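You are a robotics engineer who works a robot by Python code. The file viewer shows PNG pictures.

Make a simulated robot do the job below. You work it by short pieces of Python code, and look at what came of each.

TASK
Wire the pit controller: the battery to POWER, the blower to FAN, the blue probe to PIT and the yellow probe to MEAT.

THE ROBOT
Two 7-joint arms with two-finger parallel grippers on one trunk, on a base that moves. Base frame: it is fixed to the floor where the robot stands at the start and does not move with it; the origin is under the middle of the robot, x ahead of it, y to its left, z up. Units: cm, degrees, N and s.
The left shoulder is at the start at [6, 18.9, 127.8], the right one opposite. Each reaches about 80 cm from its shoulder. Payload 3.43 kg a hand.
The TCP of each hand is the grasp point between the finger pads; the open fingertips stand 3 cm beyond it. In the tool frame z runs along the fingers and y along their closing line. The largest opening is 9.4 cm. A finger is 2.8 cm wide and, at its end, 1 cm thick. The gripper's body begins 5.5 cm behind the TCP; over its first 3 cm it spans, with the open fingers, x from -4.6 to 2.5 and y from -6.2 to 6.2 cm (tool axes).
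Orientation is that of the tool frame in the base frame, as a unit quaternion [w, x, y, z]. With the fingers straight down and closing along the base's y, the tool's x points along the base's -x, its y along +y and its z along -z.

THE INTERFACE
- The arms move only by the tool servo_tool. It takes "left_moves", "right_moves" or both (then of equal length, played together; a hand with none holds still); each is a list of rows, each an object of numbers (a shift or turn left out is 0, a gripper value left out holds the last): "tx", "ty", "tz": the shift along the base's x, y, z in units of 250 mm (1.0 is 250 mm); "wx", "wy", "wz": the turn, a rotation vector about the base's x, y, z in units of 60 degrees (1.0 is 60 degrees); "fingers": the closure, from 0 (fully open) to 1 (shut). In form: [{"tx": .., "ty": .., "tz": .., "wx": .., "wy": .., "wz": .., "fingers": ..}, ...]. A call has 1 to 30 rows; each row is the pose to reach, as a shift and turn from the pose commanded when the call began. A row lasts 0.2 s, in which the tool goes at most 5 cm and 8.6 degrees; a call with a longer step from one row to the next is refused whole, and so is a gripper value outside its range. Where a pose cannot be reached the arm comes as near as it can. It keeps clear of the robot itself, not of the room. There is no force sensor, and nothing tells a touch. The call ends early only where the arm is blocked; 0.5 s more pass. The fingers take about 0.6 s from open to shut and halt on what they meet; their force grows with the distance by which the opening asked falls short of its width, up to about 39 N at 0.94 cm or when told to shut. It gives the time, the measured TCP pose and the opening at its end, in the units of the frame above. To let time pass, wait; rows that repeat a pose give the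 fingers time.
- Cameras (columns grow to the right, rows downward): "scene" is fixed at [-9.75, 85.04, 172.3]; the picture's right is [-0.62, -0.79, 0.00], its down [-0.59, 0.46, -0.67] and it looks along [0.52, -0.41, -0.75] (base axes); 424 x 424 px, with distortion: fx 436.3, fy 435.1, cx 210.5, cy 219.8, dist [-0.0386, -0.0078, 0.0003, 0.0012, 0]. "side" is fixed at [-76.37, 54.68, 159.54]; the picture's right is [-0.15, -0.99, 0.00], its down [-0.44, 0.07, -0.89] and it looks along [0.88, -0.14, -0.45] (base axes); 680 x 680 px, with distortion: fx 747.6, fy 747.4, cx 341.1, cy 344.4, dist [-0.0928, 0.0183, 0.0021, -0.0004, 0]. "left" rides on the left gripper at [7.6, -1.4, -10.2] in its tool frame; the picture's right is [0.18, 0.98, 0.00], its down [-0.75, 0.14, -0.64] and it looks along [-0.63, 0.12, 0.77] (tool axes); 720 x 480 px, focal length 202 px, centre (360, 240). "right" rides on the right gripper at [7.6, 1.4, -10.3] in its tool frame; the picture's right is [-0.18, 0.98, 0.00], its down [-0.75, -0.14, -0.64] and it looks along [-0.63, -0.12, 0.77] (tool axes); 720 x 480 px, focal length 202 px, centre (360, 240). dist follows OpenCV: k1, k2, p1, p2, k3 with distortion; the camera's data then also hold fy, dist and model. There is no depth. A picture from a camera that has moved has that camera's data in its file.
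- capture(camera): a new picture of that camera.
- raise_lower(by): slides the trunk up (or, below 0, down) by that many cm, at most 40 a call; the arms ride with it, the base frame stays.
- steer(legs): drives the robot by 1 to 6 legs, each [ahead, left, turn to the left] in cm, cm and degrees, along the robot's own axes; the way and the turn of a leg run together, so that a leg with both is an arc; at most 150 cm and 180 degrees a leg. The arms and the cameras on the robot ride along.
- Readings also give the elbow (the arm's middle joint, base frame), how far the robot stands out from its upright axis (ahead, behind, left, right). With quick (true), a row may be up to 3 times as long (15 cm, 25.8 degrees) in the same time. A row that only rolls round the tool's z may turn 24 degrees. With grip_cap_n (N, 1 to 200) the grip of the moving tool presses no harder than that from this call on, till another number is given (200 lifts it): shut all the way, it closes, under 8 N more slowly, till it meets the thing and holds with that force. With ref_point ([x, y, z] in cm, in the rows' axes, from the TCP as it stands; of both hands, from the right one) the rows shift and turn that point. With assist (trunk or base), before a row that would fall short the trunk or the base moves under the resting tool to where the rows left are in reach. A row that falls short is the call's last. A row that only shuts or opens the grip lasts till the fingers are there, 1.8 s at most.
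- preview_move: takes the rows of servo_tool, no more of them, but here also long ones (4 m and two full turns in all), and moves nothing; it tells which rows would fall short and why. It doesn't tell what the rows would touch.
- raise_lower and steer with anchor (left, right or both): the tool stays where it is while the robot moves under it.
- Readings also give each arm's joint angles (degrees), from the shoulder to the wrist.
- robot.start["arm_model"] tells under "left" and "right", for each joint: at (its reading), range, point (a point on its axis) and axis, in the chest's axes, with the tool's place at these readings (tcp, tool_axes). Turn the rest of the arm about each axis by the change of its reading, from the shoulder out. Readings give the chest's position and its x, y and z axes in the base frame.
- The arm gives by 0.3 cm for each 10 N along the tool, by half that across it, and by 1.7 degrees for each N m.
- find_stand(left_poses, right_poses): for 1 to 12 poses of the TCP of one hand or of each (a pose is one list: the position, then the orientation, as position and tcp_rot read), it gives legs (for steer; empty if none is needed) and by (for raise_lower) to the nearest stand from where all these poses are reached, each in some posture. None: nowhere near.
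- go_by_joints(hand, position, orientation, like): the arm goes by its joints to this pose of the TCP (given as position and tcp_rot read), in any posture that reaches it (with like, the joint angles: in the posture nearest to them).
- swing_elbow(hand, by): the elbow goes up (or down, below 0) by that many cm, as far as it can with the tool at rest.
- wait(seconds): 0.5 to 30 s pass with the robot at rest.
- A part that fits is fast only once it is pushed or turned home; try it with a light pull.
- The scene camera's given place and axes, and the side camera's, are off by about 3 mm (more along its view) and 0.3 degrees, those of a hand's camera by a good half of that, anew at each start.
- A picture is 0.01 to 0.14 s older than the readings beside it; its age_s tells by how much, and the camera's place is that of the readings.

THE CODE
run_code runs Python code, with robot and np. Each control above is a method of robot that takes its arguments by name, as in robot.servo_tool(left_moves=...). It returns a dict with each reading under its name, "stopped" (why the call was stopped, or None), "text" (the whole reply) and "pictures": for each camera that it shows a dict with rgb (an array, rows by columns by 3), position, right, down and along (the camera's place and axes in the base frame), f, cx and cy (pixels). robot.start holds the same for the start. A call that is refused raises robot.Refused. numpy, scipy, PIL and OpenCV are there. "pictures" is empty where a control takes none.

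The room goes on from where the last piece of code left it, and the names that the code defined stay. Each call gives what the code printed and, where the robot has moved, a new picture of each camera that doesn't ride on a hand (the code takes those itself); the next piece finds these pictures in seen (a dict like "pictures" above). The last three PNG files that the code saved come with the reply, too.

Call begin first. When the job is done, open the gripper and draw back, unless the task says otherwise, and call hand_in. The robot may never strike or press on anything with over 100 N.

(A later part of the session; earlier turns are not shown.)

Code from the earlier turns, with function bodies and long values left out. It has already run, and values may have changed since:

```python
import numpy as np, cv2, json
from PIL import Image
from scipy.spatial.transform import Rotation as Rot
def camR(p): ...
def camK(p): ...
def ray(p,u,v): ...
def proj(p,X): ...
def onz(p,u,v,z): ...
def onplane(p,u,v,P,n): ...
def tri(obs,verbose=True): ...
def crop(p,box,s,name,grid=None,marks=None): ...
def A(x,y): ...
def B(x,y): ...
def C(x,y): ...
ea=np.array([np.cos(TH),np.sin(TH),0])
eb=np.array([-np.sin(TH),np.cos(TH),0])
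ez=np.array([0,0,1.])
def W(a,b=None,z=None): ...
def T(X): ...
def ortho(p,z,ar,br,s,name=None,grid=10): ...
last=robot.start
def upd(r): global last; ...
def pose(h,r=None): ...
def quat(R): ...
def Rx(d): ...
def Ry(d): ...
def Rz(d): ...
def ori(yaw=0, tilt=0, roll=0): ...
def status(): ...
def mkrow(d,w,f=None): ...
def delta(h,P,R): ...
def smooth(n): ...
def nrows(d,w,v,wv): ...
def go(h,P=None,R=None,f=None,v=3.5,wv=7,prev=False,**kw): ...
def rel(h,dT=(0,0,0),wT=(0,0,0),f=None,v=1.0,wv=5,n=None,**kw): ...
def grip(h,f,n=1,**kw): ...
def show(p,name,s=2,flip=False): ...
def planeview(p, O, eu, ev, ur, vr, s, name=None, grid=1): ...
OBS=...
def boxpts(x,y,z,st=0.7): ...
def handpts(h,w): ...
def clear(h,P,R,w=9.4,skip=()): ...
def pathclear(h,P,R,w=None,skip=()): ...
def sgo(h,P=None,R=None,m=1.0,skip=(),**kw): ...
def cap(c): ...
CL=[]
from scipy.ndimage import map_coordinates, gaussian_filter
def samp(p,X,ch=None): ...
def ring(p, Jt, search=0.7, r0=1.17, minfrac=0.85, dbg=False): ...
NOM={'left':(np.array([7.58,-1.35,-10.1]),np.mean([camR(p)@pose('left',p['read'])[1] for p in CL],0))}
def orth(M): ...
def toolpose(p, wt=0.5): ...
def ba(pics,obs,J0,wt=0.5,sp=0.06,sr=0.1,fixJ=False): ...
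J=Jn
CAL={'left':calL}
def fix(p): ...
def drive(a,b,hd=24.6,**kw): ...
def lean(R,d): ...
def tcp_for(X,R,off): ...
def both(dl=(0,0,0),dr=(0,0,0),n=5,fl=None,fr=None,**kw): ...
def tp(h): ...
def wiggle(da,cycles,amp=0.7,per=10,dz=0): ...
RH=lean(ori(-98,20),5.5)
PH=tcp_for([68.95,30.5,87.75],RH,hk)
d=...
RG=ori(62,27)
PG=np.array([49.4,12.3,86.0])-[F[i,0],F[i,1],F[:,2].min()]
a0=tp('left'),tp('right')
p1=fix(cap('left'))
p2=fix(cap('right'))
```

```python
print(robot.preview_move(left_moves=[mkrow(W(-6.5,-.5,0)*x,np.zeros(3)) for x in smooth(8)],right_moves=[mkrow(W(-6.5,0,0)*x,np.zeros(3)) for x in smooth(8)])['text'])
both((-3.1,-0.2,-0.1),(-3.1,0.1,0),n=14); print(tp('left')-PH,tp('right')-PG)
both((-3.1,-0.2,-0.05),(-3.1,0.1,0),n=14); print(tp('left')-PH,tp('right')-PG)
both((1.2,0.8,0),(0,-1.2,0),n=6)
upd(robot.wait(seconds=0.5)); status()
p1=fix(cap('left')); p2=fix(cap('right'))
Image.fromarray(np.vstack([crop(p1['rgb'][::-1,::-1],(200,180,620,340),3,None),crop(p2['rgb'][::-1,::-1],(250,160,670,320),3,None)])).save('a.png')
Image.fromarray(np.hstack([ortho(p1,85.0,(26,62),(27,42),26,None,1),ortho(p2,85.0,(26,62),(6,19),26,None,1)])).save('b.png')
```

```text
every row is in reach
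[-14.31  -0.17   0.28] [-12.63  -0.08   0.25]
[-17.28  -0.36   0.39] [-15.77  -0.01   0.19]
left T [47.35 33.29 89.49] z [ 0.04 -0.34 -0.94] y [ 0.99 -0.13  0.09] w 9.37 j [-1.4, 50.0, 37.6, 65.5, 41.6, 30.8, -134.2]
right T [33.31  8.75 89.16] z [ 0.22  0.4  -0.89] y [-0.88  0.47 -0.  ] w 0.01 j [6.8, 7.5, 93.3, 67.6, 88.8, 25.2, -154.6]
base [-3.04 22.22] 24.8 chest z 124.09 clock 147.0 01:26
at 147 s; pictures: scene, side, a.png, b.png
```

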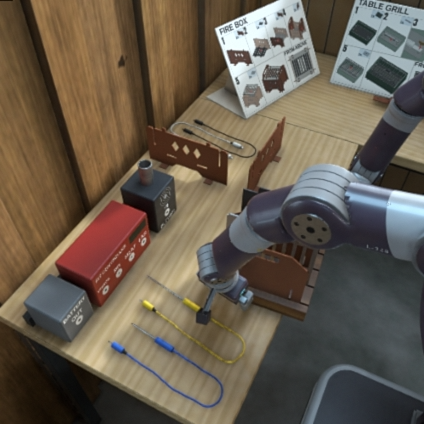

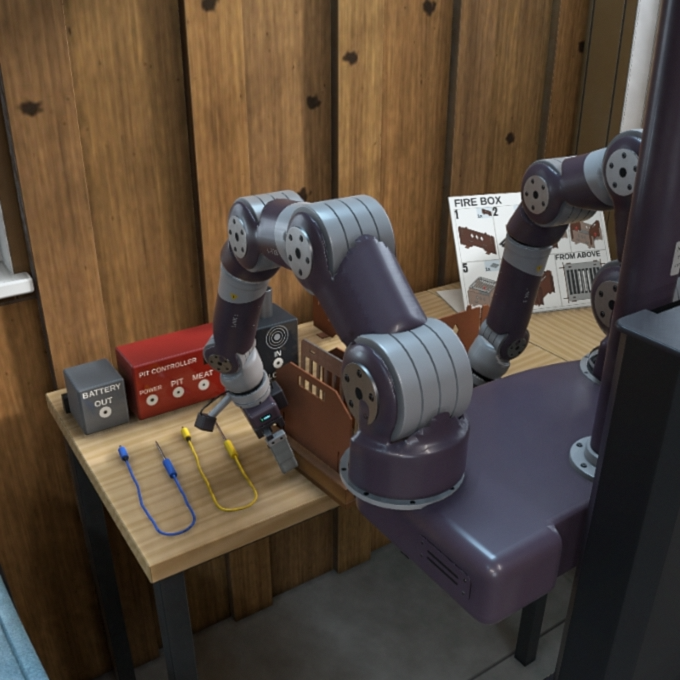

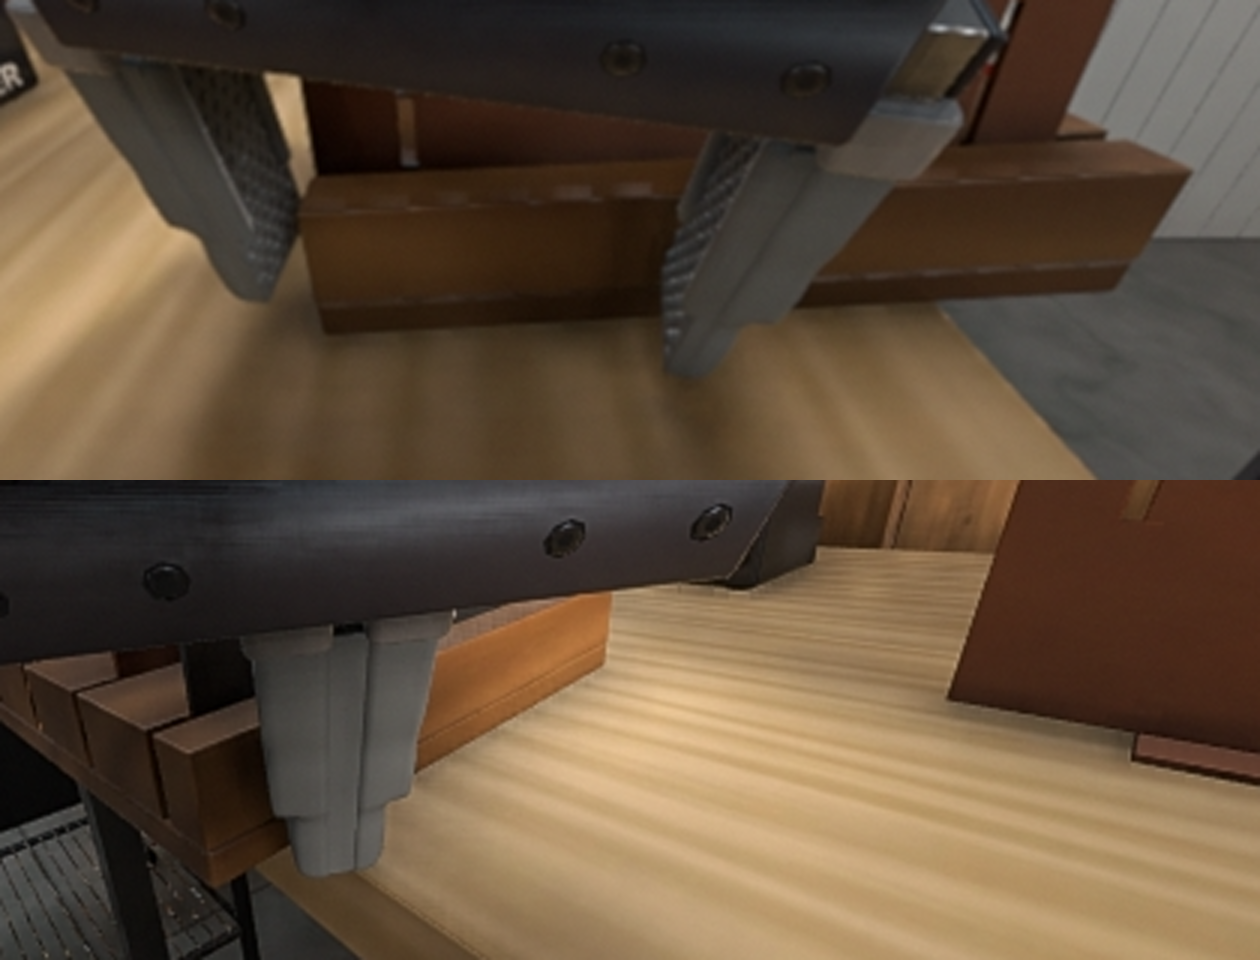

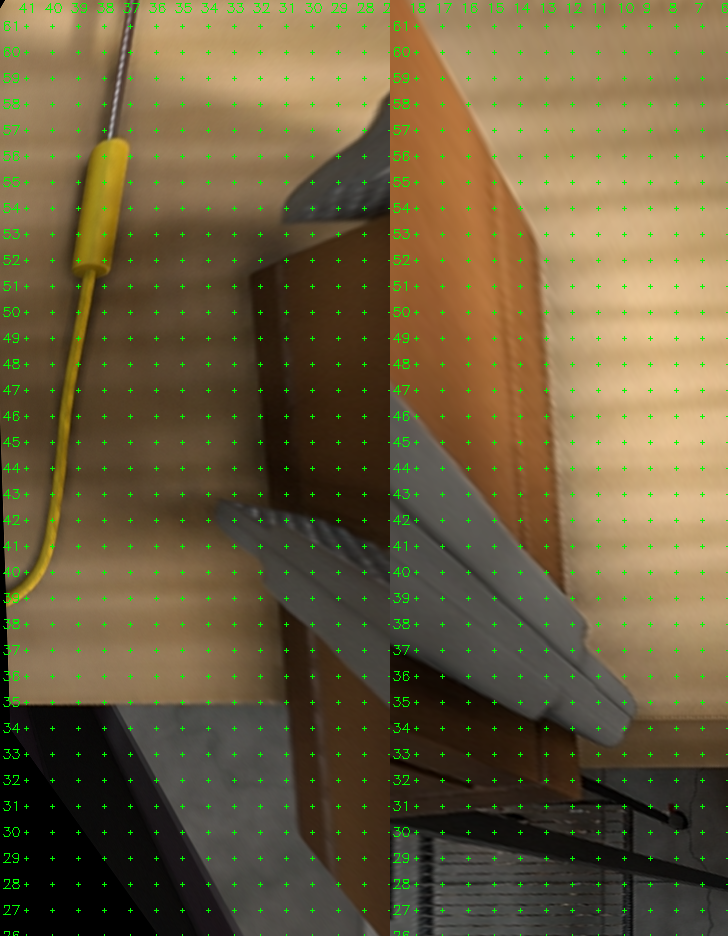

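```python
OBS['rackbase']=[29.7,52.9,11.6,32.5,84,88.8]; OBS['plates']=[30.5,52.6,13.4,30.5,84,104.4]
rel('left',(0.8,0.3,0),v=0.5); rel('left',(0.3,2.5,2.5),v=1); rel('right',(2,-3,3),v=1)
sgo('left',[52,40,100],RH); sgo('left',[52,45,112],ori(0,10))
sgo('right',[42,2,104],RG,f=0); sgo('right',[45,0,113],ori(0,10)); 
upd(robot.raise_lower(by=4,anchor='both')); drive(14,20); status()
sgo('left',[62,36,112],ori(-20,0)); p=fix(cap('left')); show(p,'a.png',2,True)
```

```text
left T [ 69.3   42.44 112.14] z [ 0.17 -0.   -0.99] y [0.01 1.   0.  ] w 9.37 j [4.4, 31.7, 21.6, 78.9, 1.2, 37.7, -5.6]
right T [ 62.19  -2.37 113.02] z [ 0.17 -0.   -0.99] y [ 0.  1. -0.] w 9.38 j [5.3, 17.5, 27.7, 94.5, 1.9, 30.4, -7.0]
base [13.61 20.02] 24.4 chest z 127.83 clock 164.0 01:27
at 165 s; pictures: scene, side, a.png
```

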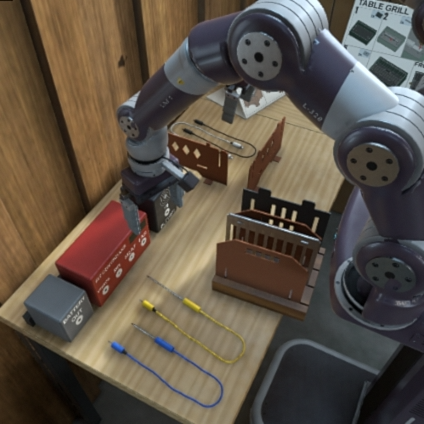

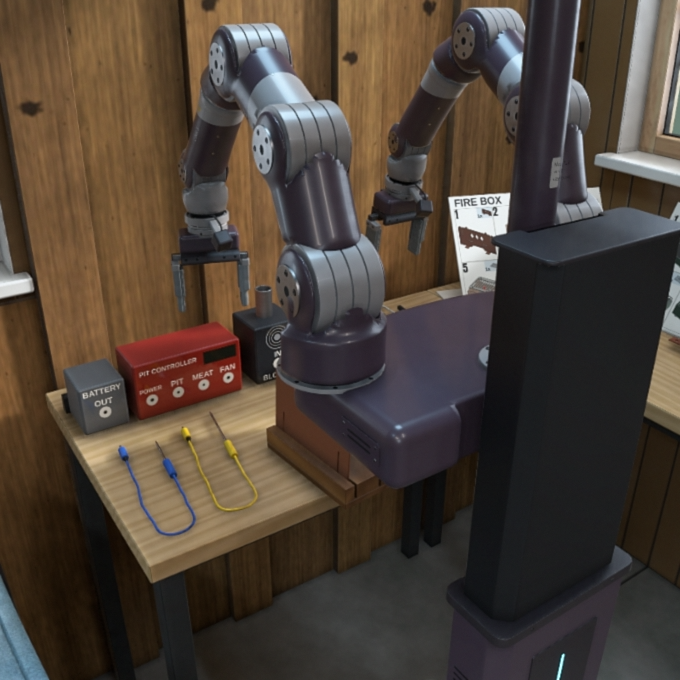

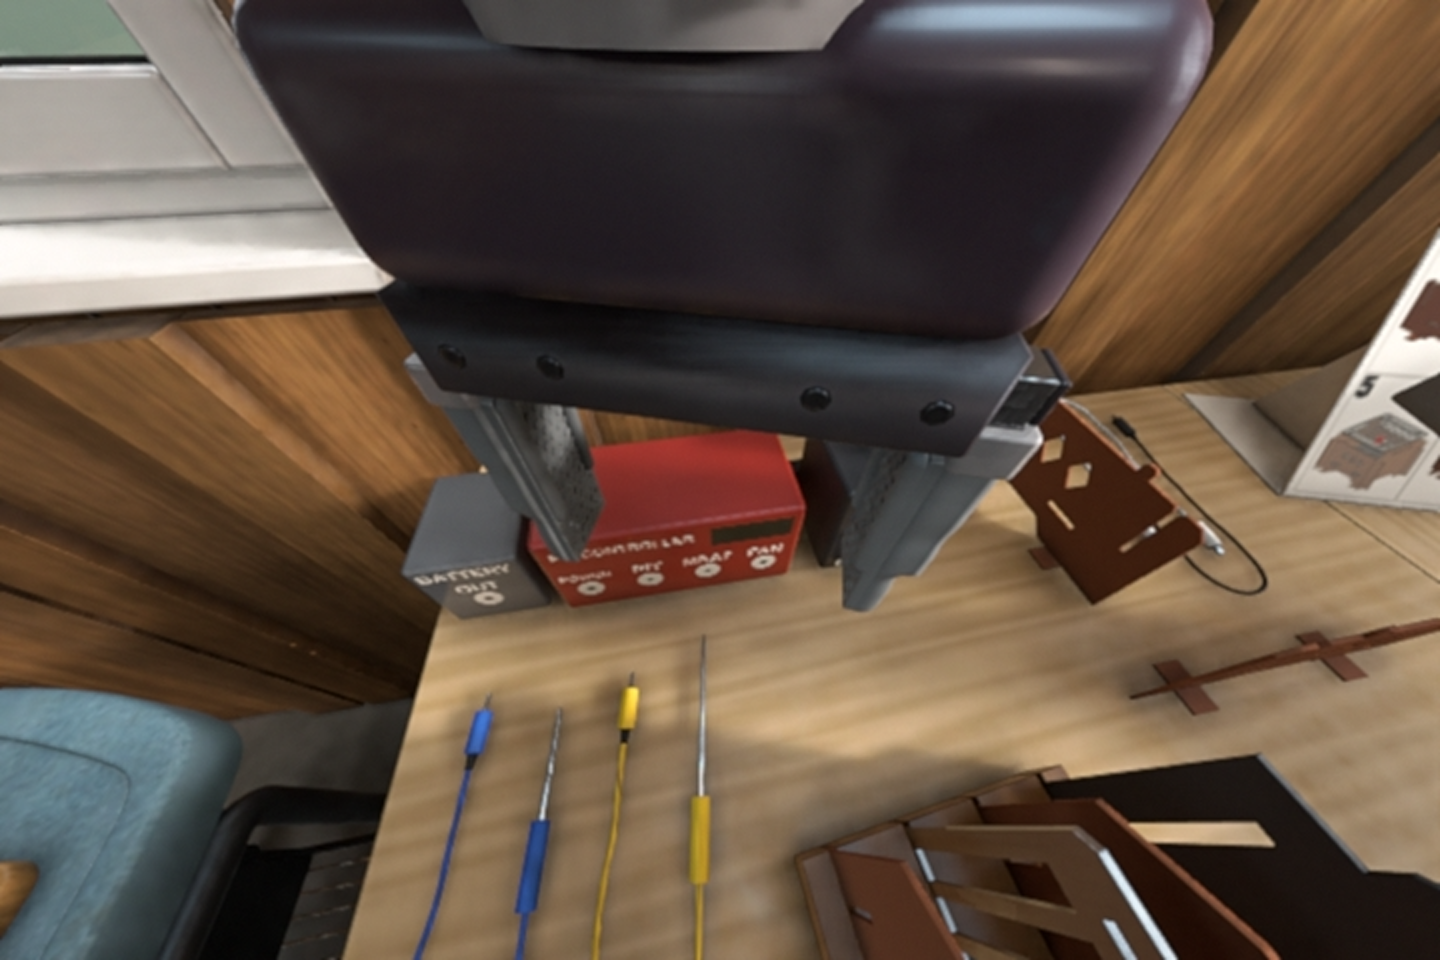

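```python
CL2=[]
for P,R in[([66,27,99],ori(-20,5)),([65,22,98],ori(0,0)),([64,36,96],ori(-45,15))]:
    try: sgo('left',P,R,m=1.5)
    except RuntimeError as e: print(e); continue
    upd(robot.wait(seconds=0.5)); CL2.append(cap('left'))
sgo('left',[60,48,108],ori(-20,10)); sgo('left',[52,60,112],ori(0,10))
sgo('right',[66,14,112],ori(0,5))
CR=[]
for P,R in[([66,20,100],ori(0,5)),([66,20,94],ori(0,5)),([66,25,93],ori(0,8)),([65,14,96],ori(35,10)),([64,18,94],ori(60,15)),([64,26,96],ori(45,15,10)),([66,32,94],ori(10,10)),([66,37,95],ori(0,12)),([64,30,98],ori(-30,10)),([64,24,98],ori(-45,0)),([65,28,97],ori(0,0,20)),([65,28,100],ori(0,0,-20)),([64,26,104],ori(0,-10))]:
    try: sgo('right',P,R,m=1.5)
    except RuntimeError as e: print(e); continue
    upd(robot.wait(seconds=0.5)); p=cap('right'); CR.append(p); Pm,Rm=pose('right')
    print(T(Pm)-P,last['right_joint angles'],(p['position']-Pm)@Rm)
ims=[cv2.resize(p['rgb'][::-1,::-1],(480,320),interpolation=cv2.INTER_AREA) for p in CR+CL2]
while len(ims)%3: ims.append(ims[0]*0)
Image.fromarray(np.vstack([np.hstack(ims[i:i+3]) for i in range(0,len(ims),3)])).save('a.png')
planeview(CR[1],W(71.3,0,0),-eb,-ez,(-34,-12),(-98,-84),50,'b.png',1)
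```

```text
too close (0.13, 'cam', 'plates')
[ 0.14  0.11 -0.04] [-22.9, 49.8, 23.4, 67.4, -2.9, 35.0, 25.3] [  7.65   1.57 -10.45]
[ 0.06 -0.01 -0.17] [-23.0, 58.3, 24.5, 62.6, -4.4, 30.0, 26.6] [  7.6    1.49 -10.38]
too close (0.9, 'cam', 'plates')
too close (0.11, 'cam', 'plates')
too close (0.0, 'cam', 'plates')
too close (0.0, 'cam', 'plates')
too close (0.64, 'cam', 'plates')
too close (0.78, 'cam', 'plates')
too close (0.55, 'cam', 'plates')
[-0.08 -0.12  0.14] [-27.2, 54.4, 22.3, 63.4, 0.0, 39.6, 72.0] [  7.57   1.57 -10.27]
[0.02 0.1  0.08] [-23.7, 55.3, 28.7, 56.7, 33.0, 35.4, -3.1] [  7.61   1.52 -10.25]
[-0.07  0.12 -0.72] [-34.0, 71.5, 0.9, 58.2, -10.2, 55.4, 40.1] [  7.52   1.25 -10.34]
[ 0.57  1.42 -3.51] [-32.4, 68.8, 1.4, 60.8, -6.2, 55.4, 36.3] [  7.68   1.44 -10.38]
at 188 s; pictures: scene, side, a.png, b.png
```

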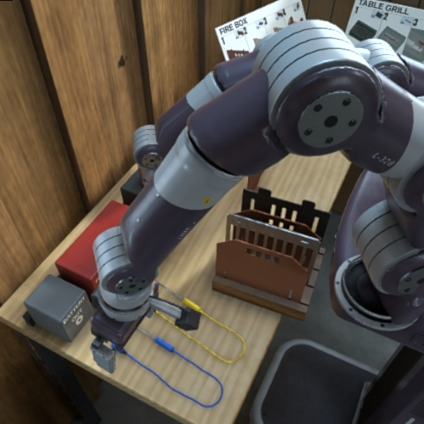

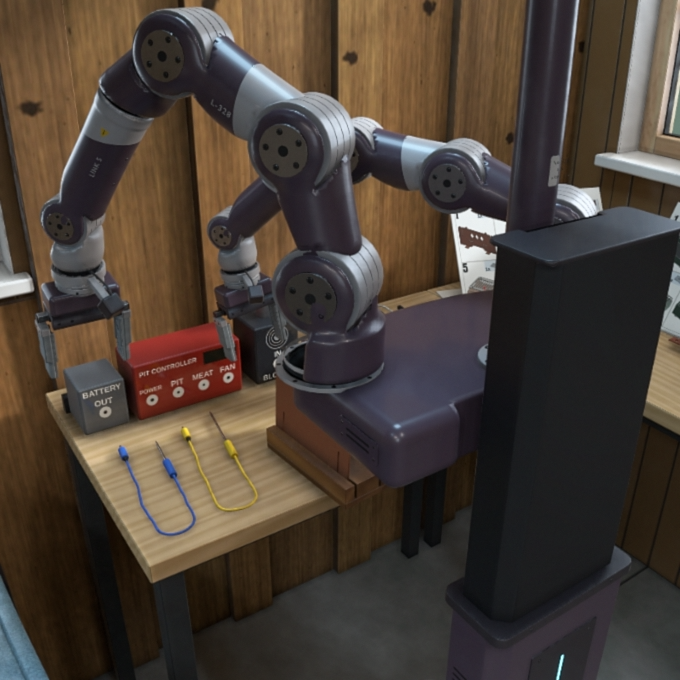

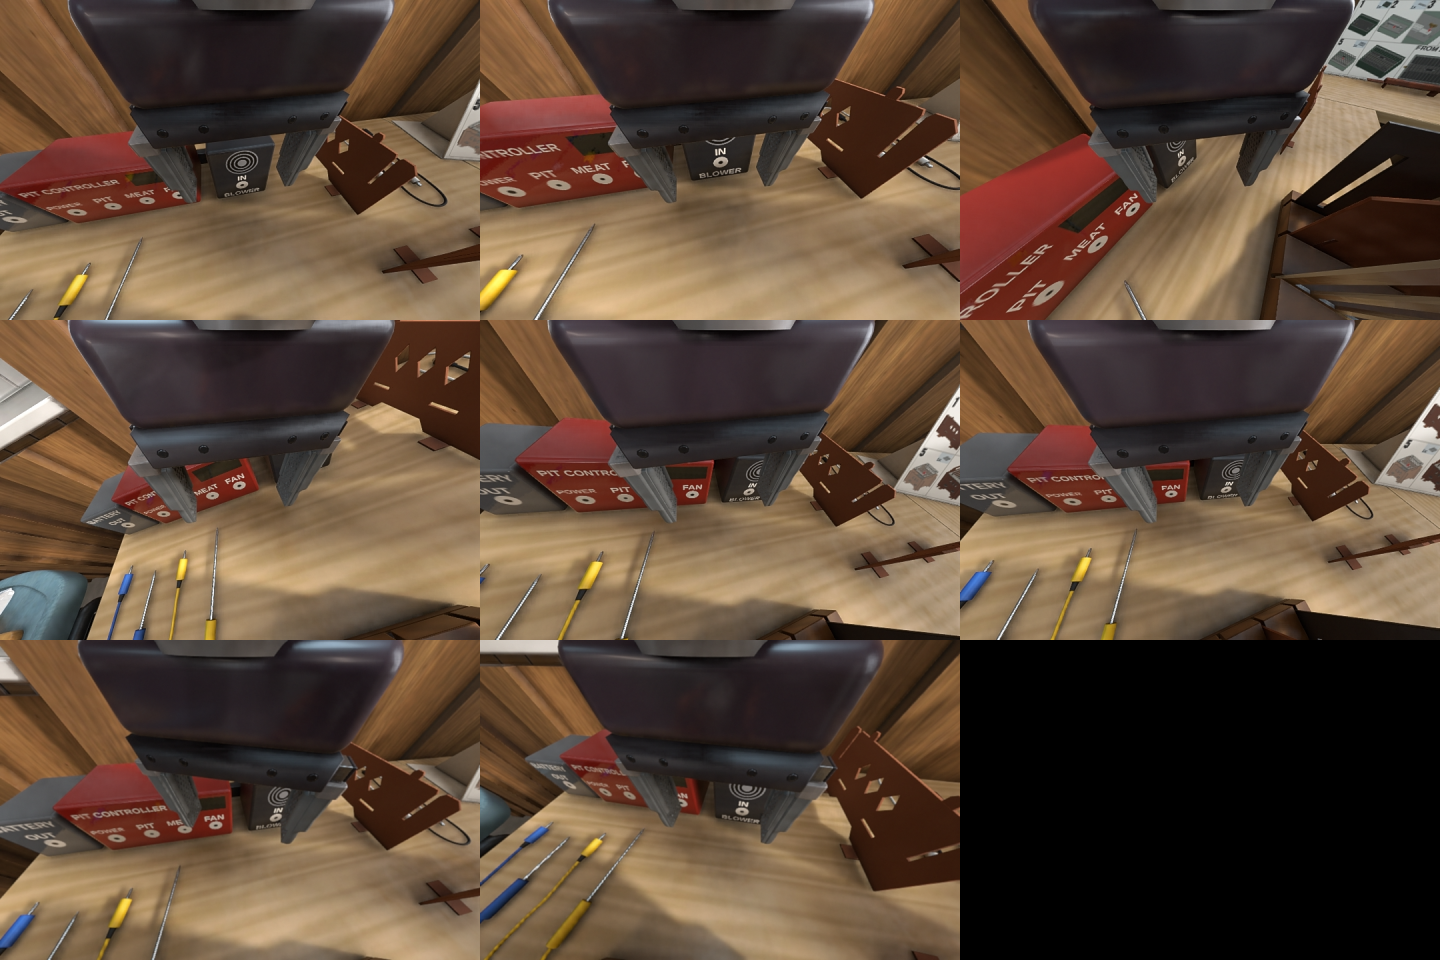

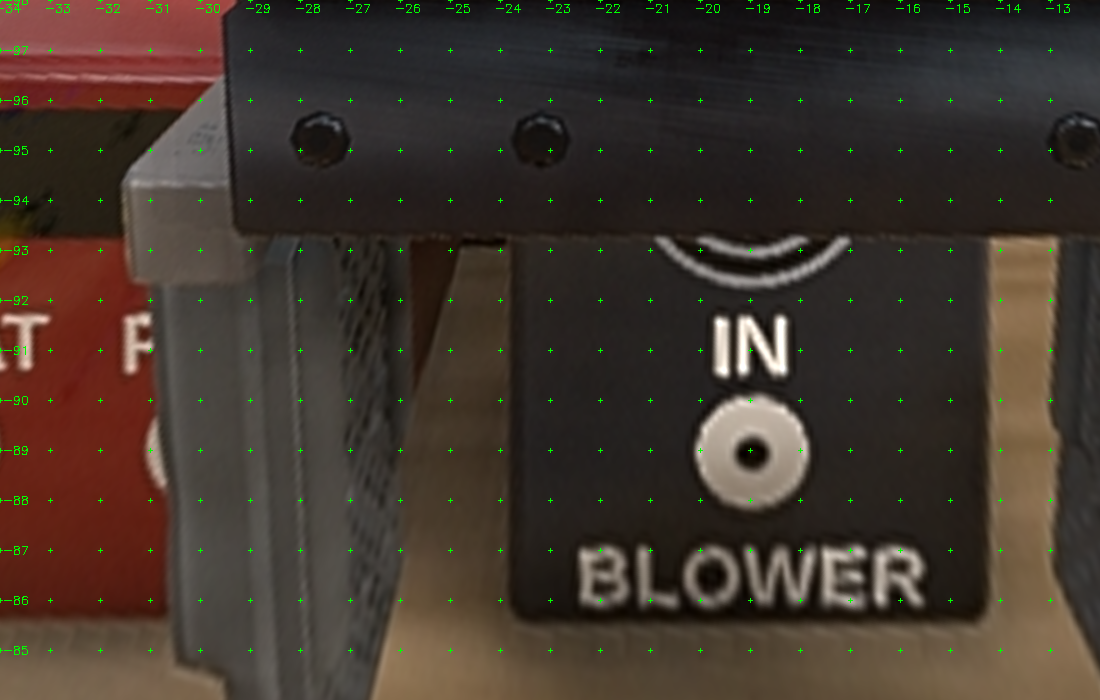

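```python
def sgo(h,P=None,R=None,m=1.0,skip=(),**kw):
    c=pathclear(h,P,R,skip=skip)
    if c[0]<m: raise RuntimeError('too close %s'%(c,))
    t=go(h,P,R,prev=True)
    if 'every row is in reach' not in t: raise RuntimeError(t)
    r=go(h,P,R,**kw)
    if r.get('stopped'): raise RuntimeError('stopped')
    d,w=delta(h,P,R)
    if np.linalg.norm(d)>1.0 or np.linalg.norm(w)>2.5: raise RuntimeError('fell short %s %s'%(d,w))
    return r
for P,R in[([66,28,104],ori(0,10)),([67,38,100],ori(0,12)),([66,36,100],ori(30,15,10)),([66,24,102],ori(45,15)),([64,17,102],ori(60,25)),([66.5,30,95],ori(0,4,10))]:
    try: sgo('right',P,R,m=1.2)
    except RuntimeError as e: print(e); continue
    upd(robot.wait(seconds=0.5)); p=cap('right'); CR.append(p)
sgo('right',[66,24,110],ori(0,10))
J['IN']=np.array([71.5,19.1,88.8])
NOM['right']=(np.mean([(p['position']-pose('right',p['read'])[0])@pose('right',p['read'])[1] for p in CR],0),orth(np.mean([camR(p)@pose('right',p['read'])[1] for p in CR],0)))
CAL['right']=NOM['right']
def rings(pics):
    o=[]
    for i,p in enumerate(pics):
        q=fix(p)
        for k in J:
            r=ring(q,J[k],minfrac=0.8)
            if r: o.append((i,k,proj(q,W(r[0]))))
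    return o
obsR=rings(CR); print(len(obsR)); calR,JR,e=ba(CR,obsR,J)
obsL=rings(CL+CL2); print(len(obsL)); calL,JL,e=ba(CL+CL2,obsL,J)
```

```text
too close (1.0, 'finger', 'ctl')
too close (0.31, 'cam', 'plates')
48
cost 9.0 px rms 0.025705752581946698 dt [ 0.05  0.07 -0.02] [0.08 0.07 0.12] dr [0.36 0.19 0.11] [0.1  0.15 0.16] df 0.0004 noise [0.03 0.03 0.04 0.03 0.02 0.03]
  OUT [72.06 54.54 88.86] [0.12 0.14 0.16]
  POWER [71.49 45.7  88.9 ] [0.09 0.09 0.14]
  PIT [71.49 40.45 88.93] [0.07 0.07 0.13]
  MEAT [71.48 35.21 88.94] [0.06 0.07 0.12]
  FAN [71.48 29.99 88.97] [0.05 0.06 0.12]
  IN [71.41 18.91 89.02] [0.06 0.06 0.12]
52
cost 13.0 px rms 0.0250948278642443 dt [-0.1  -0.14 -0.16] [0.07 0.06 0.1 ] dr [ 0.04  0.25 -0.06] [0.1  0.11 0.1 ] df 0.0011 noise [0.04 0.03 0.04 0.02 0.02 0.03]
  OUT [71.98 54.4  88.86] [0.05 0.05 0.1 ]
  POWER [71.48 45.68 88.84] [0.05 0.05 0.1 ]
  PIT [71.5  40.48 88.83] [0.05 0.06 0.1 ]
  MEAT [71.51 35.28 88.83] [0.05 0.06 0.1 ]
  FAN [71.54 30.07 88.82] [0.06 0.06 0.1 ]
  IN [71.48 19.01 88.86] [0.12 0.08 0.18]
at 199 s; pictures: scene, side
```

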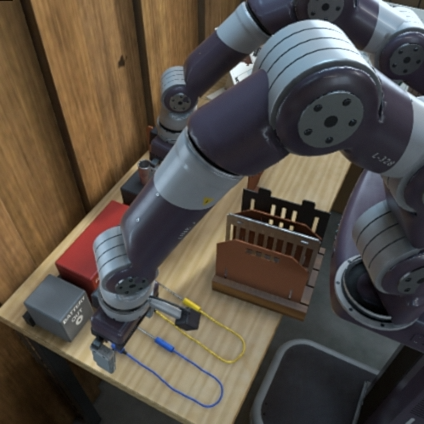

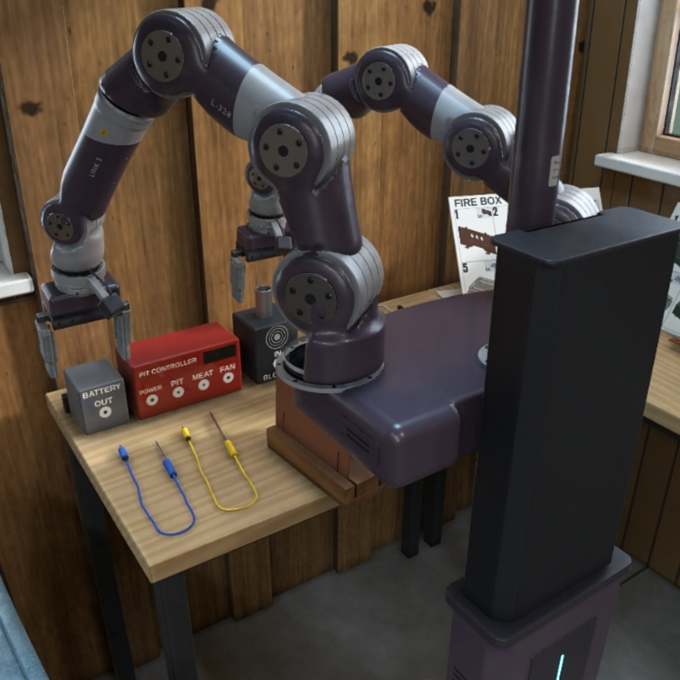

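```python
J={k:np.r_[(JL[k][:2]*0.6+JR[k][:2]*0.4),88.86] for k in JL}
CAL['left'],_,_=ba(CL+CL2,obsL,J,fixJ=True); CAL['right'],_,_=ba(CR,obsR,J,fixJ=True)
def plugmodel(C,d,rb=0.65,L=2.8,rp=0.175,Lp=1.0):
    # circles (T frame) of a plug: C centre of its front face, d toward the pin
    d=np.array(d,float)/np.linalg.norm(d); u=np.cross(d,[0,0,1.]) if abs(d[2])<.9 else np.cross(d,[1.,0,0]); u/=np.linalg.norm(u); v=np.cross(u,d)
    th=np.linspace(0,2*np.pi,40)[:,None]; cir=lambda s,r: np.array(C)+d*s+r*(np.cos(th)*u+np.sin(th)*v)
    return [np.vstack([cir(0,rb),cir(-L,rb)]),np.vstack([cir(0,rp),cir(Lp,rp)])]
def virt(p,Xt,half,px=480,up=(0,0,1)):
    # virtual narrow camera at the same place, aimed at Xt (T frame); half = half width in cm at the target
    o=p['position']; z=W(Xt)-o; D=np.linalg.norm(z); z/=D; x=np.cross(z,W(up)); x/=np.linalg.norm(x); y=np.cross(z,x)
    q=dict(position=o,right=x,down=y,along=z,f=px/2*D/half,cx=px/2,cy=px/2)
    H=camK(p)@camR(p)@np.array([x,y,z]).T@np.linalg.inv(camK(q))
    q['rgb']=cv2.warpPerspective(p['rgb'],H,(px,px),flags=cv2.INTER_CUBIC|cv2.WARP_INVERSE_MAP); return q
def overlay(q,models=(),pts=(),gamma=1.0,tick=0):
    im=(255*(q['rgb']/255.)**gamma).astype('u1').copy()
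    for m in models:
        hull=cv2.convexHull((proj(q,W(m))*16).astype('i4'))[:,0]/16
        hull=np.vstack([hull,hull[:1]]); s=np.r_[0,np.cumsum(np.linalg.norm(np.diff(hull,axis=0),axis=1))]; t=np.arange(0,s[-1],7)
        for x,y in zip(np.interp(t,s,hull[:,0]),np.interp(t,s,hull[:,1])): cv2.circle(im,(int(round(x)),int(round(y))),1,(0,255,0),-1)
    for X in pts:
        u,v=proj(q,W(X)); cv2.drawMarker(im,(int(round(u)),int(round(v))),(255,0,255),cv2.MARKER_CROSS,9,1)
    return im
def sheet(ims,name='a.png',cols=3):
    ims=list(ims)
    cols=min(cols,len(ims))
    while len(ims)%cols: ims.append(ims[0]*0)
    Image.fromarray(np.vstack([np.hstack(ims[i:i+cols]) for i in range(0,len(ims),cols)])).save(name)
def dirv(yaw,pitch=0): 
    y,p=np.radians([yaw,pitch]); return np.array([np.cos(y)*np.cos(p),np.sin(y)*np.cos(p),np.sin(p)])
def score_edges(p,C,d,rb=0.65,L=2.8):
    m=plugmodel(C,d,rb,L)[0]; hull=cv2.convexHull(proj(p,W(m)).astype('f4'))[:,0].astype(float); hull=np.vstack([hull,hull[:1]])
    s=np.r_[0,np.cumsum(np.linalg.norm(np.diff(hull,axis=0),axis=1))]; t=np.linspace(0,s[-1],80,endpoint=False)
    P=np.stack([np.interp(t,s,hull[:,0]),np.interp(t,s,hull[:,1])],1); tg=np.roll(P,-1,0)-np.roll(P,1,0); n=np.stack([tg[:,1],-tg[:,0]],1); n/=np.linalg.norm(n,axis=1)[:,None]
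    if 'lab' not in p: p['lab']=cv2.cvtColor(p['rgb'],cv2.COLOR_RGB2LAB).astype(float)
    g=lambda Q: np.stack([map_coordinates(p['lab'][...,c],[Q[:,1],Q[:,0]],order=1,mode='nearest') for c in range(3)],1)
    return np.mean(np.sqrt(np.linalg.norm((g(P+n*0.8)-g(P-n*0.8))*[0.6,1,1],axis=1)))
from scipy.optimize import minimize
def fitplug(pics,C,yaw,free=False,rng=0.5):
    f=lambda x: -sum(score_edges(p,[x[0],x[1],x[3] if free else C[2]],dirv(x[2]*20),*(x[4:6] if free else (RB,LB))) for p in pics)
    best=None
    for da in(-rng,0,rng):
      for db in(-rng,0,rng):
        x0=np.array([C[0]+da,C[1]+db,yaw/20]+([C[2],0.65,2.8] if free else []))
        s=minimize(f,x0,method='Nelder-Mead',options=dict(initial_simplex=np.vstack([x0,x0+0.15*np.eye(len(x0))]),xatol=2e-3,fatol=1e-3))
        if best is None or s.fun<best.fun: best=s
    x=best.x.copy(); x[2]*=20; return x
RB,LB=0.65,2.8
pics=[fix(CL[i]) for i in(0,2,5,9,11)]
xy=fitplug(pics,[63.9,42.9,85.65],-7,True,0.2); xb=fitplug(pics,[63.9,54.8,85.65],-5,True,0.2); print(xy,xb)
sheet([overlay(virt(p,[x[0]-1,x[1],x[3]],2.8,360),plugmodel([x[0],x[1],x[3]],dirv(x[2]),x[4],x[5])) for x in(xy,xb) for p in pics[:2]+pics[4:]])
planeview(fix(CR[0]),W(71.6,0,0),-eb,-ez,(-50,-12),(-100,-92),30,'b.png',1)
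```

```text
cost 15.8 px rms 0.02591258247746405 dt [-0.06 -0.12 -0.22] [0.05 0.03 0.05] dr [ 0.06  0.3  -0.09] [0.1  0.07 0.05] df 0.0008 noise [0.05 0.03 0.04 0.03 0.03 0.03]
  OUT [72.01 54.43 88.86] [0.02 0.01 0.02]
  POWER [71.48 45.69 88.86] [0.01 0.01 0.01]
  PIT [71.49 40.47 88.85] [0.01 0.01 0.01]
  MEAT [71.49 35.26 88.86] [0.01 0.01 0.01]
  FAN [71.51 30.05 88.85] [0.01 0.01 0.01]
  IN [71.46 18.97 88.87] [0.02 0.02 0.02]
cost 11.8 px rms 0.028402425909577176 dt [0.04 0.08 0.13] [0.05 0.04 0.05] dr [0.4  0.12 0.06] [0.1  0.07 0.06] df 0.0005 noise [0.04 0.04 0.04 0.03 0.02 0.03]
  OUT [72.02 54.46 88.86] [0.02 0.02 0.02]
  POWER [71.48 45.69 88.86] [0.01 0.01 0.01]
  PIT [71.49 40.47 88.86] [0.01 0.01 0.01]
  MEAT [71.49 35.25 88.86] [0.01 0.01 0.01]
  FAN [71.51 30.04 88.86] [0.01 0.01 0.01]
  IN [71.46 18.97 88.87] [0.02 0.02 0.02]
[63.39 43.04 -9.46 85.75  0.62  2.52] [63.7  54.58 -5.9  85.64  0.63  2.62]
at 199 s; pictures: a.png, b.png
```

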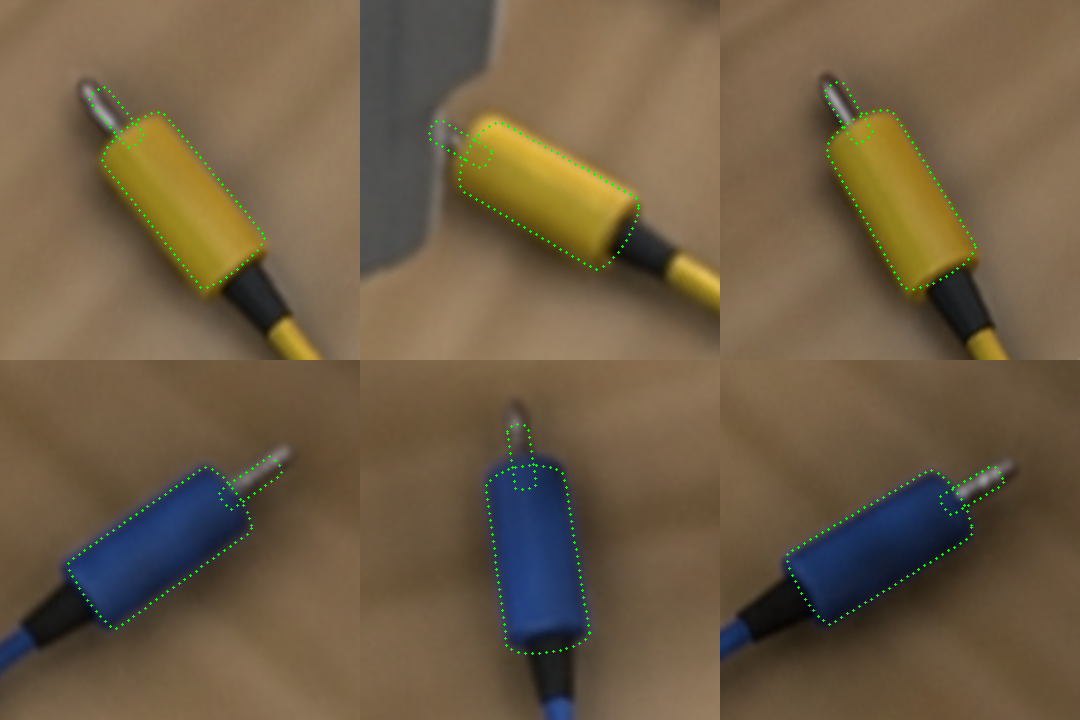

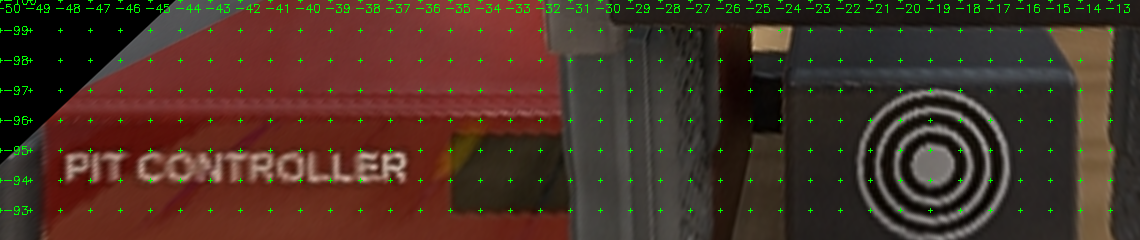

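```python
OBS['ctl'][5]=96.5; OBS['blower']=[71.4,82,14.1,23.9,84,97.5]; RB,LB=0.65,2.7; ZT=85.0
def fw(w): return float(np.clip(1-w/9.4,0,1))
def grasp_pose(C,yaw,tilt,margin=0.35,gap=0.08):
    t=np.radians(tilt); P=np.array(C,float)-dirv(yaw)*(1.4*np.cos(t)+3*np.sin(t)+margin); P[2]=ZT+gap+3*np.cos(t)+1.4*np.sin(t)
    return P,ori(yaw,tilt)
def look(h):
    upd(robot.wait(seconds=0.5)); return fix(cap(h))
def relto(h,q,P,R=None,v=0.7,wv=3,f=None,**kw):
    # move from the pose estimated with picture q to P,R
    d=W(P)-q['tp']; w=np.zeros(3) if R is None else np.degrees(Rot.from_matrix(R@q['tR'].T).as_rotvec())
    return rel(h,T(d),T(w),v=v,wv=wv,f=f,**kw)
sgo('right',[64,5,112],ori(0,10))
Cy=np.array([63.5,43.0,85.65]); yy=-8.5
P,R=grasp_pose(Cy,yy,12)
sgo('left',P+[0,0,14],R,f=fw(3.4)); sgo('left',P+[0,0,2.2],R,v=2)
q=look('left'); x=fitplug([q],Cy,yy,rng=0.25); print(x,T(q['tp'])-P,last['left_width'],last['left_joint angles'])
sheet([overlay(virt(q,Cy-[1,0,0],4,480),plugmodel([x[0],x[1],85.65],dirv(x[2]),RB,LB,Lp=1.25))])
```

```text
[63.41 43.02 -9.83] [-0.1  -0.05  2.13] 3.45 [7.6, 39.4, 55.9, 67.4, 32.5, 6.4, -48.1]
at 206 s; pictures: scene, side, a.png
```

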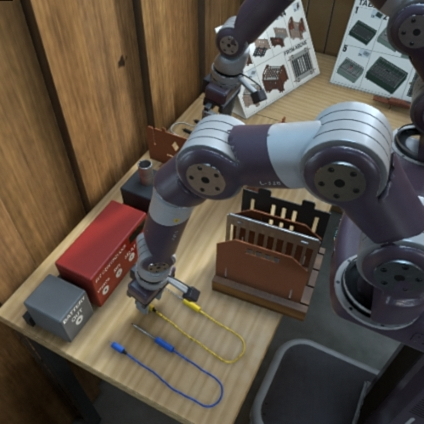

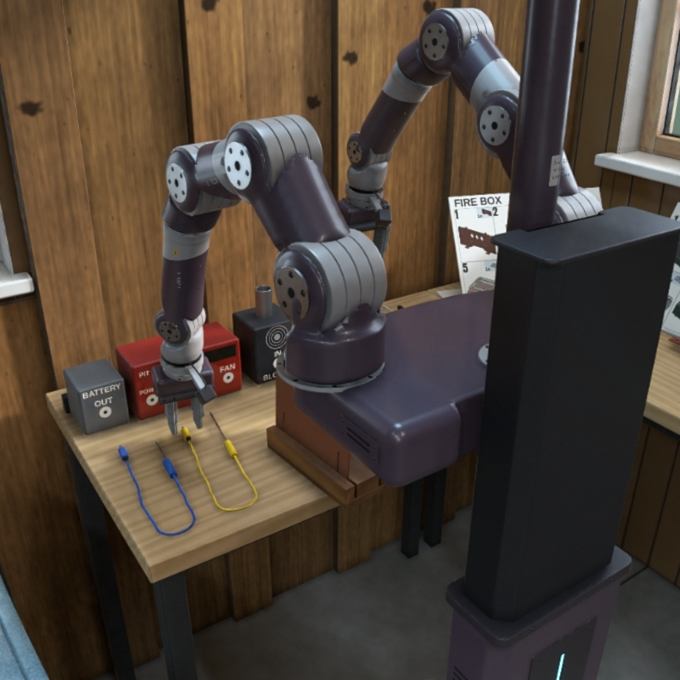

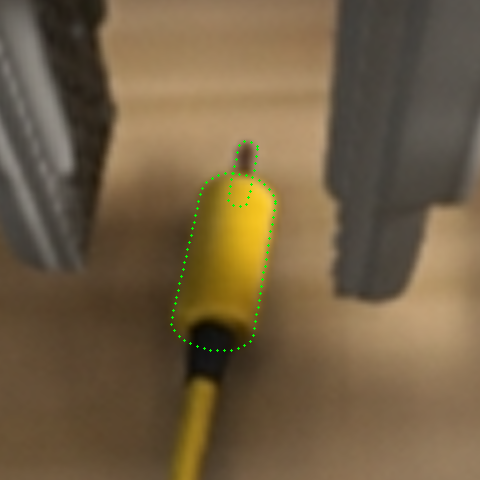

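```python
status()
a=ortho(seen['side'],last['chest position'][2]-10.8,(-5,45),(-10,55),10,None,5); b=ortho(seen['scene'],last['chest position'][2]-10.8,(-5,45),(-10,55),10,None,5)
sheet([a,b])
```

```text
left T [61.1  43.3  90.44] z [ 0.21 -0.03 -0.98] y [0.15 0.99 0.  ] w 3.45 j [7.6, 39.4, 55.9, 67.4, 32.5, 6.4, -48.1]
right T [ 64.11   5.04 111.91] z [ 0.17  0.   -0.99] y [0. 1. 0.] w 9.38 j [-5.2, 32.8, 6.3, 103.1, -1.4, 27.9, 6.3]
base [13.6  20.03] 24.4 chest z 127.94 clock 205.6 01:31
at 206 s; pictures: a.png
```

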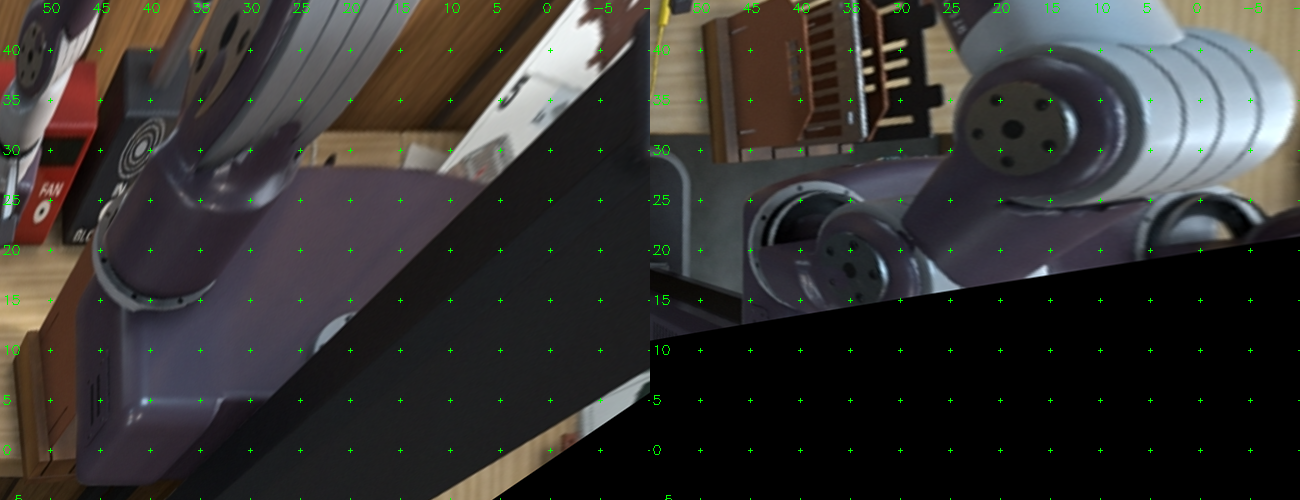

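```python
rel('left',(0,0,2),v=1)
upd(robot.steer(legs=[[-5,0,0]],anchor='both')); upd(robot.raise_lower(by=-4,anchor='both')); status()
def pick(h,C,yaw,tilt,margin=0.35,hover=2.2,gap=0.08,fit=True):
    P,R=grasp_pose(C,yaw,tilt,margin,gap); go(h,P+[0,0,hover],R,v=1.5,wv=5)
    q=look(h)
    if fit: x=fitplug([q],C,yaw,rng=0.25); print('fit',x); C=np.array([x[0],x[1],C[2]]); yaw=x[2]
    P,R=grasp_pose(C,yaw,tilt,margin,gap); relto(h,q,P,R,v=0.6); q1=look(h); print('at',T(q1['tp'])-P,last[h+'_joint angles'])
    return q,q1,C,yaw
q,q1,Cy,yy=pick('left',Cy,yy,12)
grip('left',1,n=1,grip_cap_n=200); q2=look('left'); print(last['left_width'])
rel('left',(0,0,3),v=0.8); q3=look('left'); print(last['left_width'])
sheet([overlay(virt(k,T(k['tp']+k['tR']@[0,0,2.5]),4,400)) for k in(q1,q2,q3)])
```

```text
left T [61.01 43.31 92.48] z [ 0.21 -0.03 -0.98] y [0.15 0.99 0.  ] w 3.45 j [6.8, 43.8, 33.7, 77.3, 13.9, 13.6, -28.5]
right T [ 64.13   5.26 112.1 ] z [ 0.17  0.   -0.99] y [0. 1. 0.] w 9.38 j [-4.8, 37.5, 2.2, 89.6, -0.9, 40.7, 5.3]
base [ 8.81 20.14] 24.5 chest z 124.09 clock 209.5 01:31
fit [63.48 42.97 -9.12]
at [ 0.02 -0.02  0.1 ] [6.9, 50.9, 34.4, 71.6, 16.3, 12.3, -31.0]
1.14
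1.14
at 216 s; pictures: scene, side, a.png
```

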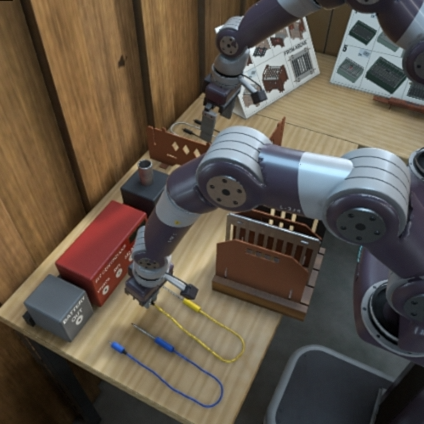

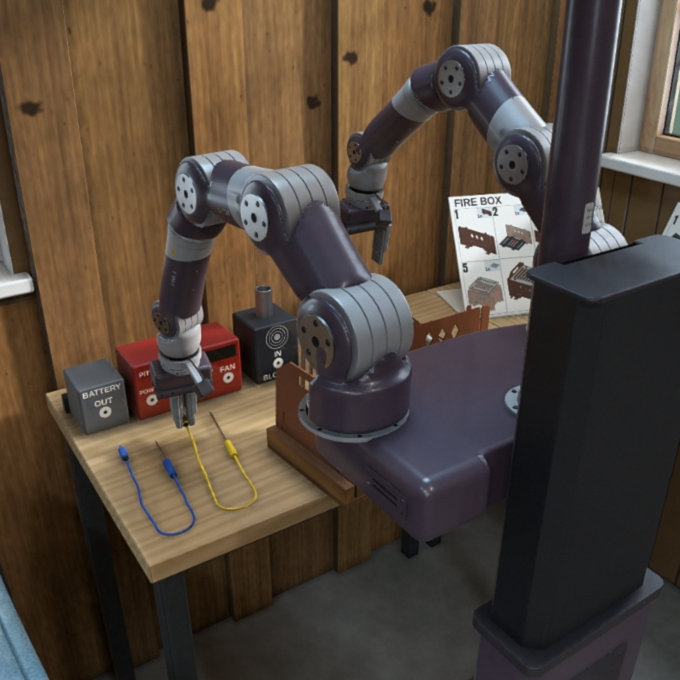

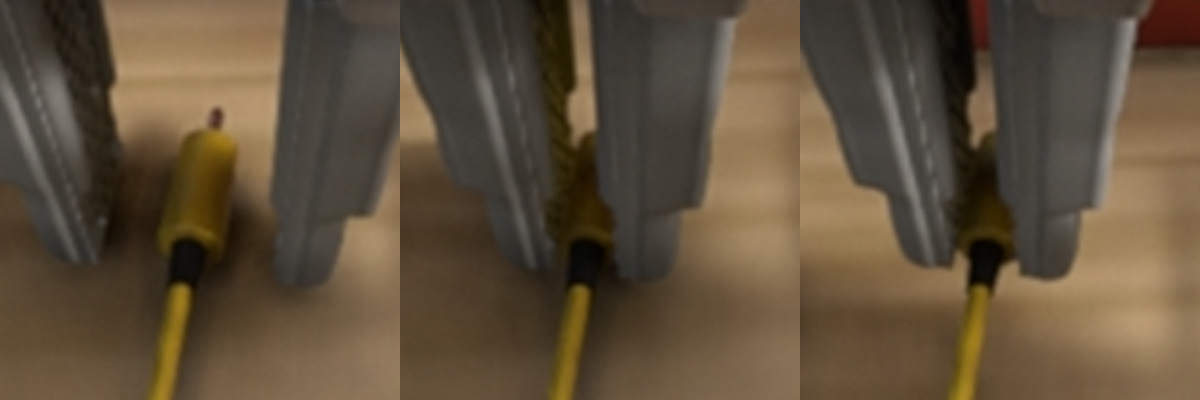

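```python
def plug_in_tool(tilt,margin=0.35,gap=0.08):
    P,R=grasp_pose([0,0,ZT+0.65],0,tilt,margin,gap); return R.T@W(np.array([0,0,ZT+0.65])-P),R.T@ea
Ct,dt=plug_in_tool(12); print(Ct,dt)
R=ori(0,12); sgo('left',tcp_for([66.5,33.2,88.8],R,Ct),R,v=1.5)
for P,R in(([64,19,92],ori(90,30)),([64,20,96],ori(90,22))): print(clear('right',P,R),go('right',P,R,prev=True))
sgo('right',[64,17,106],ori(60,20)); sgo('right',[63.5,19,96],ori(88,25))
v1=look('right'); o1=look('left')
print(clear('right',[63.5,20.5,91],ori(88,33)))
sgo('right',[63.5,20.5,91],ori(88,33),m=0.8); v2=look('right'); status()
C=T(o1['tp']+o1['tR']@Ct); d=T(o1['tR']@dt)
sheet([overlay(virt(k,C,3,480),plugmodel(C,d,RB,LB,Lp=1.25),gamma=0.8) for k in(v1,v2)]); show(v2,'b.png',1.5,True)
```

```text
[-1.74  0.    3.08] [-0.98  0.    0.21]
Traceback (most recent call last):
  File "code41", line 5, in <module>
    R=ori(0,12); sgo('left',tcp_for([66.5,33.2,88.8],R,Ct),R,v=1.5)
                 ~~~^^^^^^^^^^^^^^^^^^^^^^^^^^^^^^^^^^^^^^^^^^^^^^^
  File "code36", line 4, in sgo
    if c[0]<m: raise RuntimeError('too close %s'%(c,))
               ^^^^^^^^^^^^^^^^^^^^^^^^^^^^^^^^^^^^^^^
RuntimeError: too close (0.0, 'cam', 'plates')
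at 216 s; pictures: none, as the robot has not moved
```

```python
R=ori(-15,12); sgo('left',tcp_for([66.5,32.6,88.8],R,Ct),R,v=1.5)
sgo('right',[64,15,106],ori(60,20)); sgo('right',[63.5,18,96],ori(88,25))
v1=look('right'); o1=look('left')
print(clear('right',[63.5,19.5,91],ori(88,33)))
sgo('right',[63.5,19.5,91],ori(88,33),m=0.8); v2=look('right'); status()
C=T(o1['tp']+o1['tR']@Ct); d=T(o1['tR']@dt)
sheet([overlay(virt(k,C,3,480),plugmodel(C,d,RB,LB,Lp=1.25),gamma=0.8) for k in(v1,v2)]); show(v2,'b.png',1.5,True)
```

```text
[(1.66, 'finger', 'blower'), (1.7, 'body', 'blower'), (2.17, 'cam', 'stand2')]
left T [64.22 33.19 91.48] z [ 0.2  -0.05 -0.98] y [0.25 0.97 0.  ] w 1.14 j [-6.0, 51.4, 28.3, 70.5, 5.4, 17.8, -13.5]
right T [63.66 19.58 90.95] z [ 0.02  0.54 -0.84] y [-1.    0.04  0.  ] w 9.38 j [-8.4, 66.6, 16.4, 63.5, 54.4, 41.1, -124.2]
base [ 8.8  20.14] 24.5 chest z 124.1 clock 225.4 01:32
at 225 s; pictures: scene, side, a.png, b.png
```

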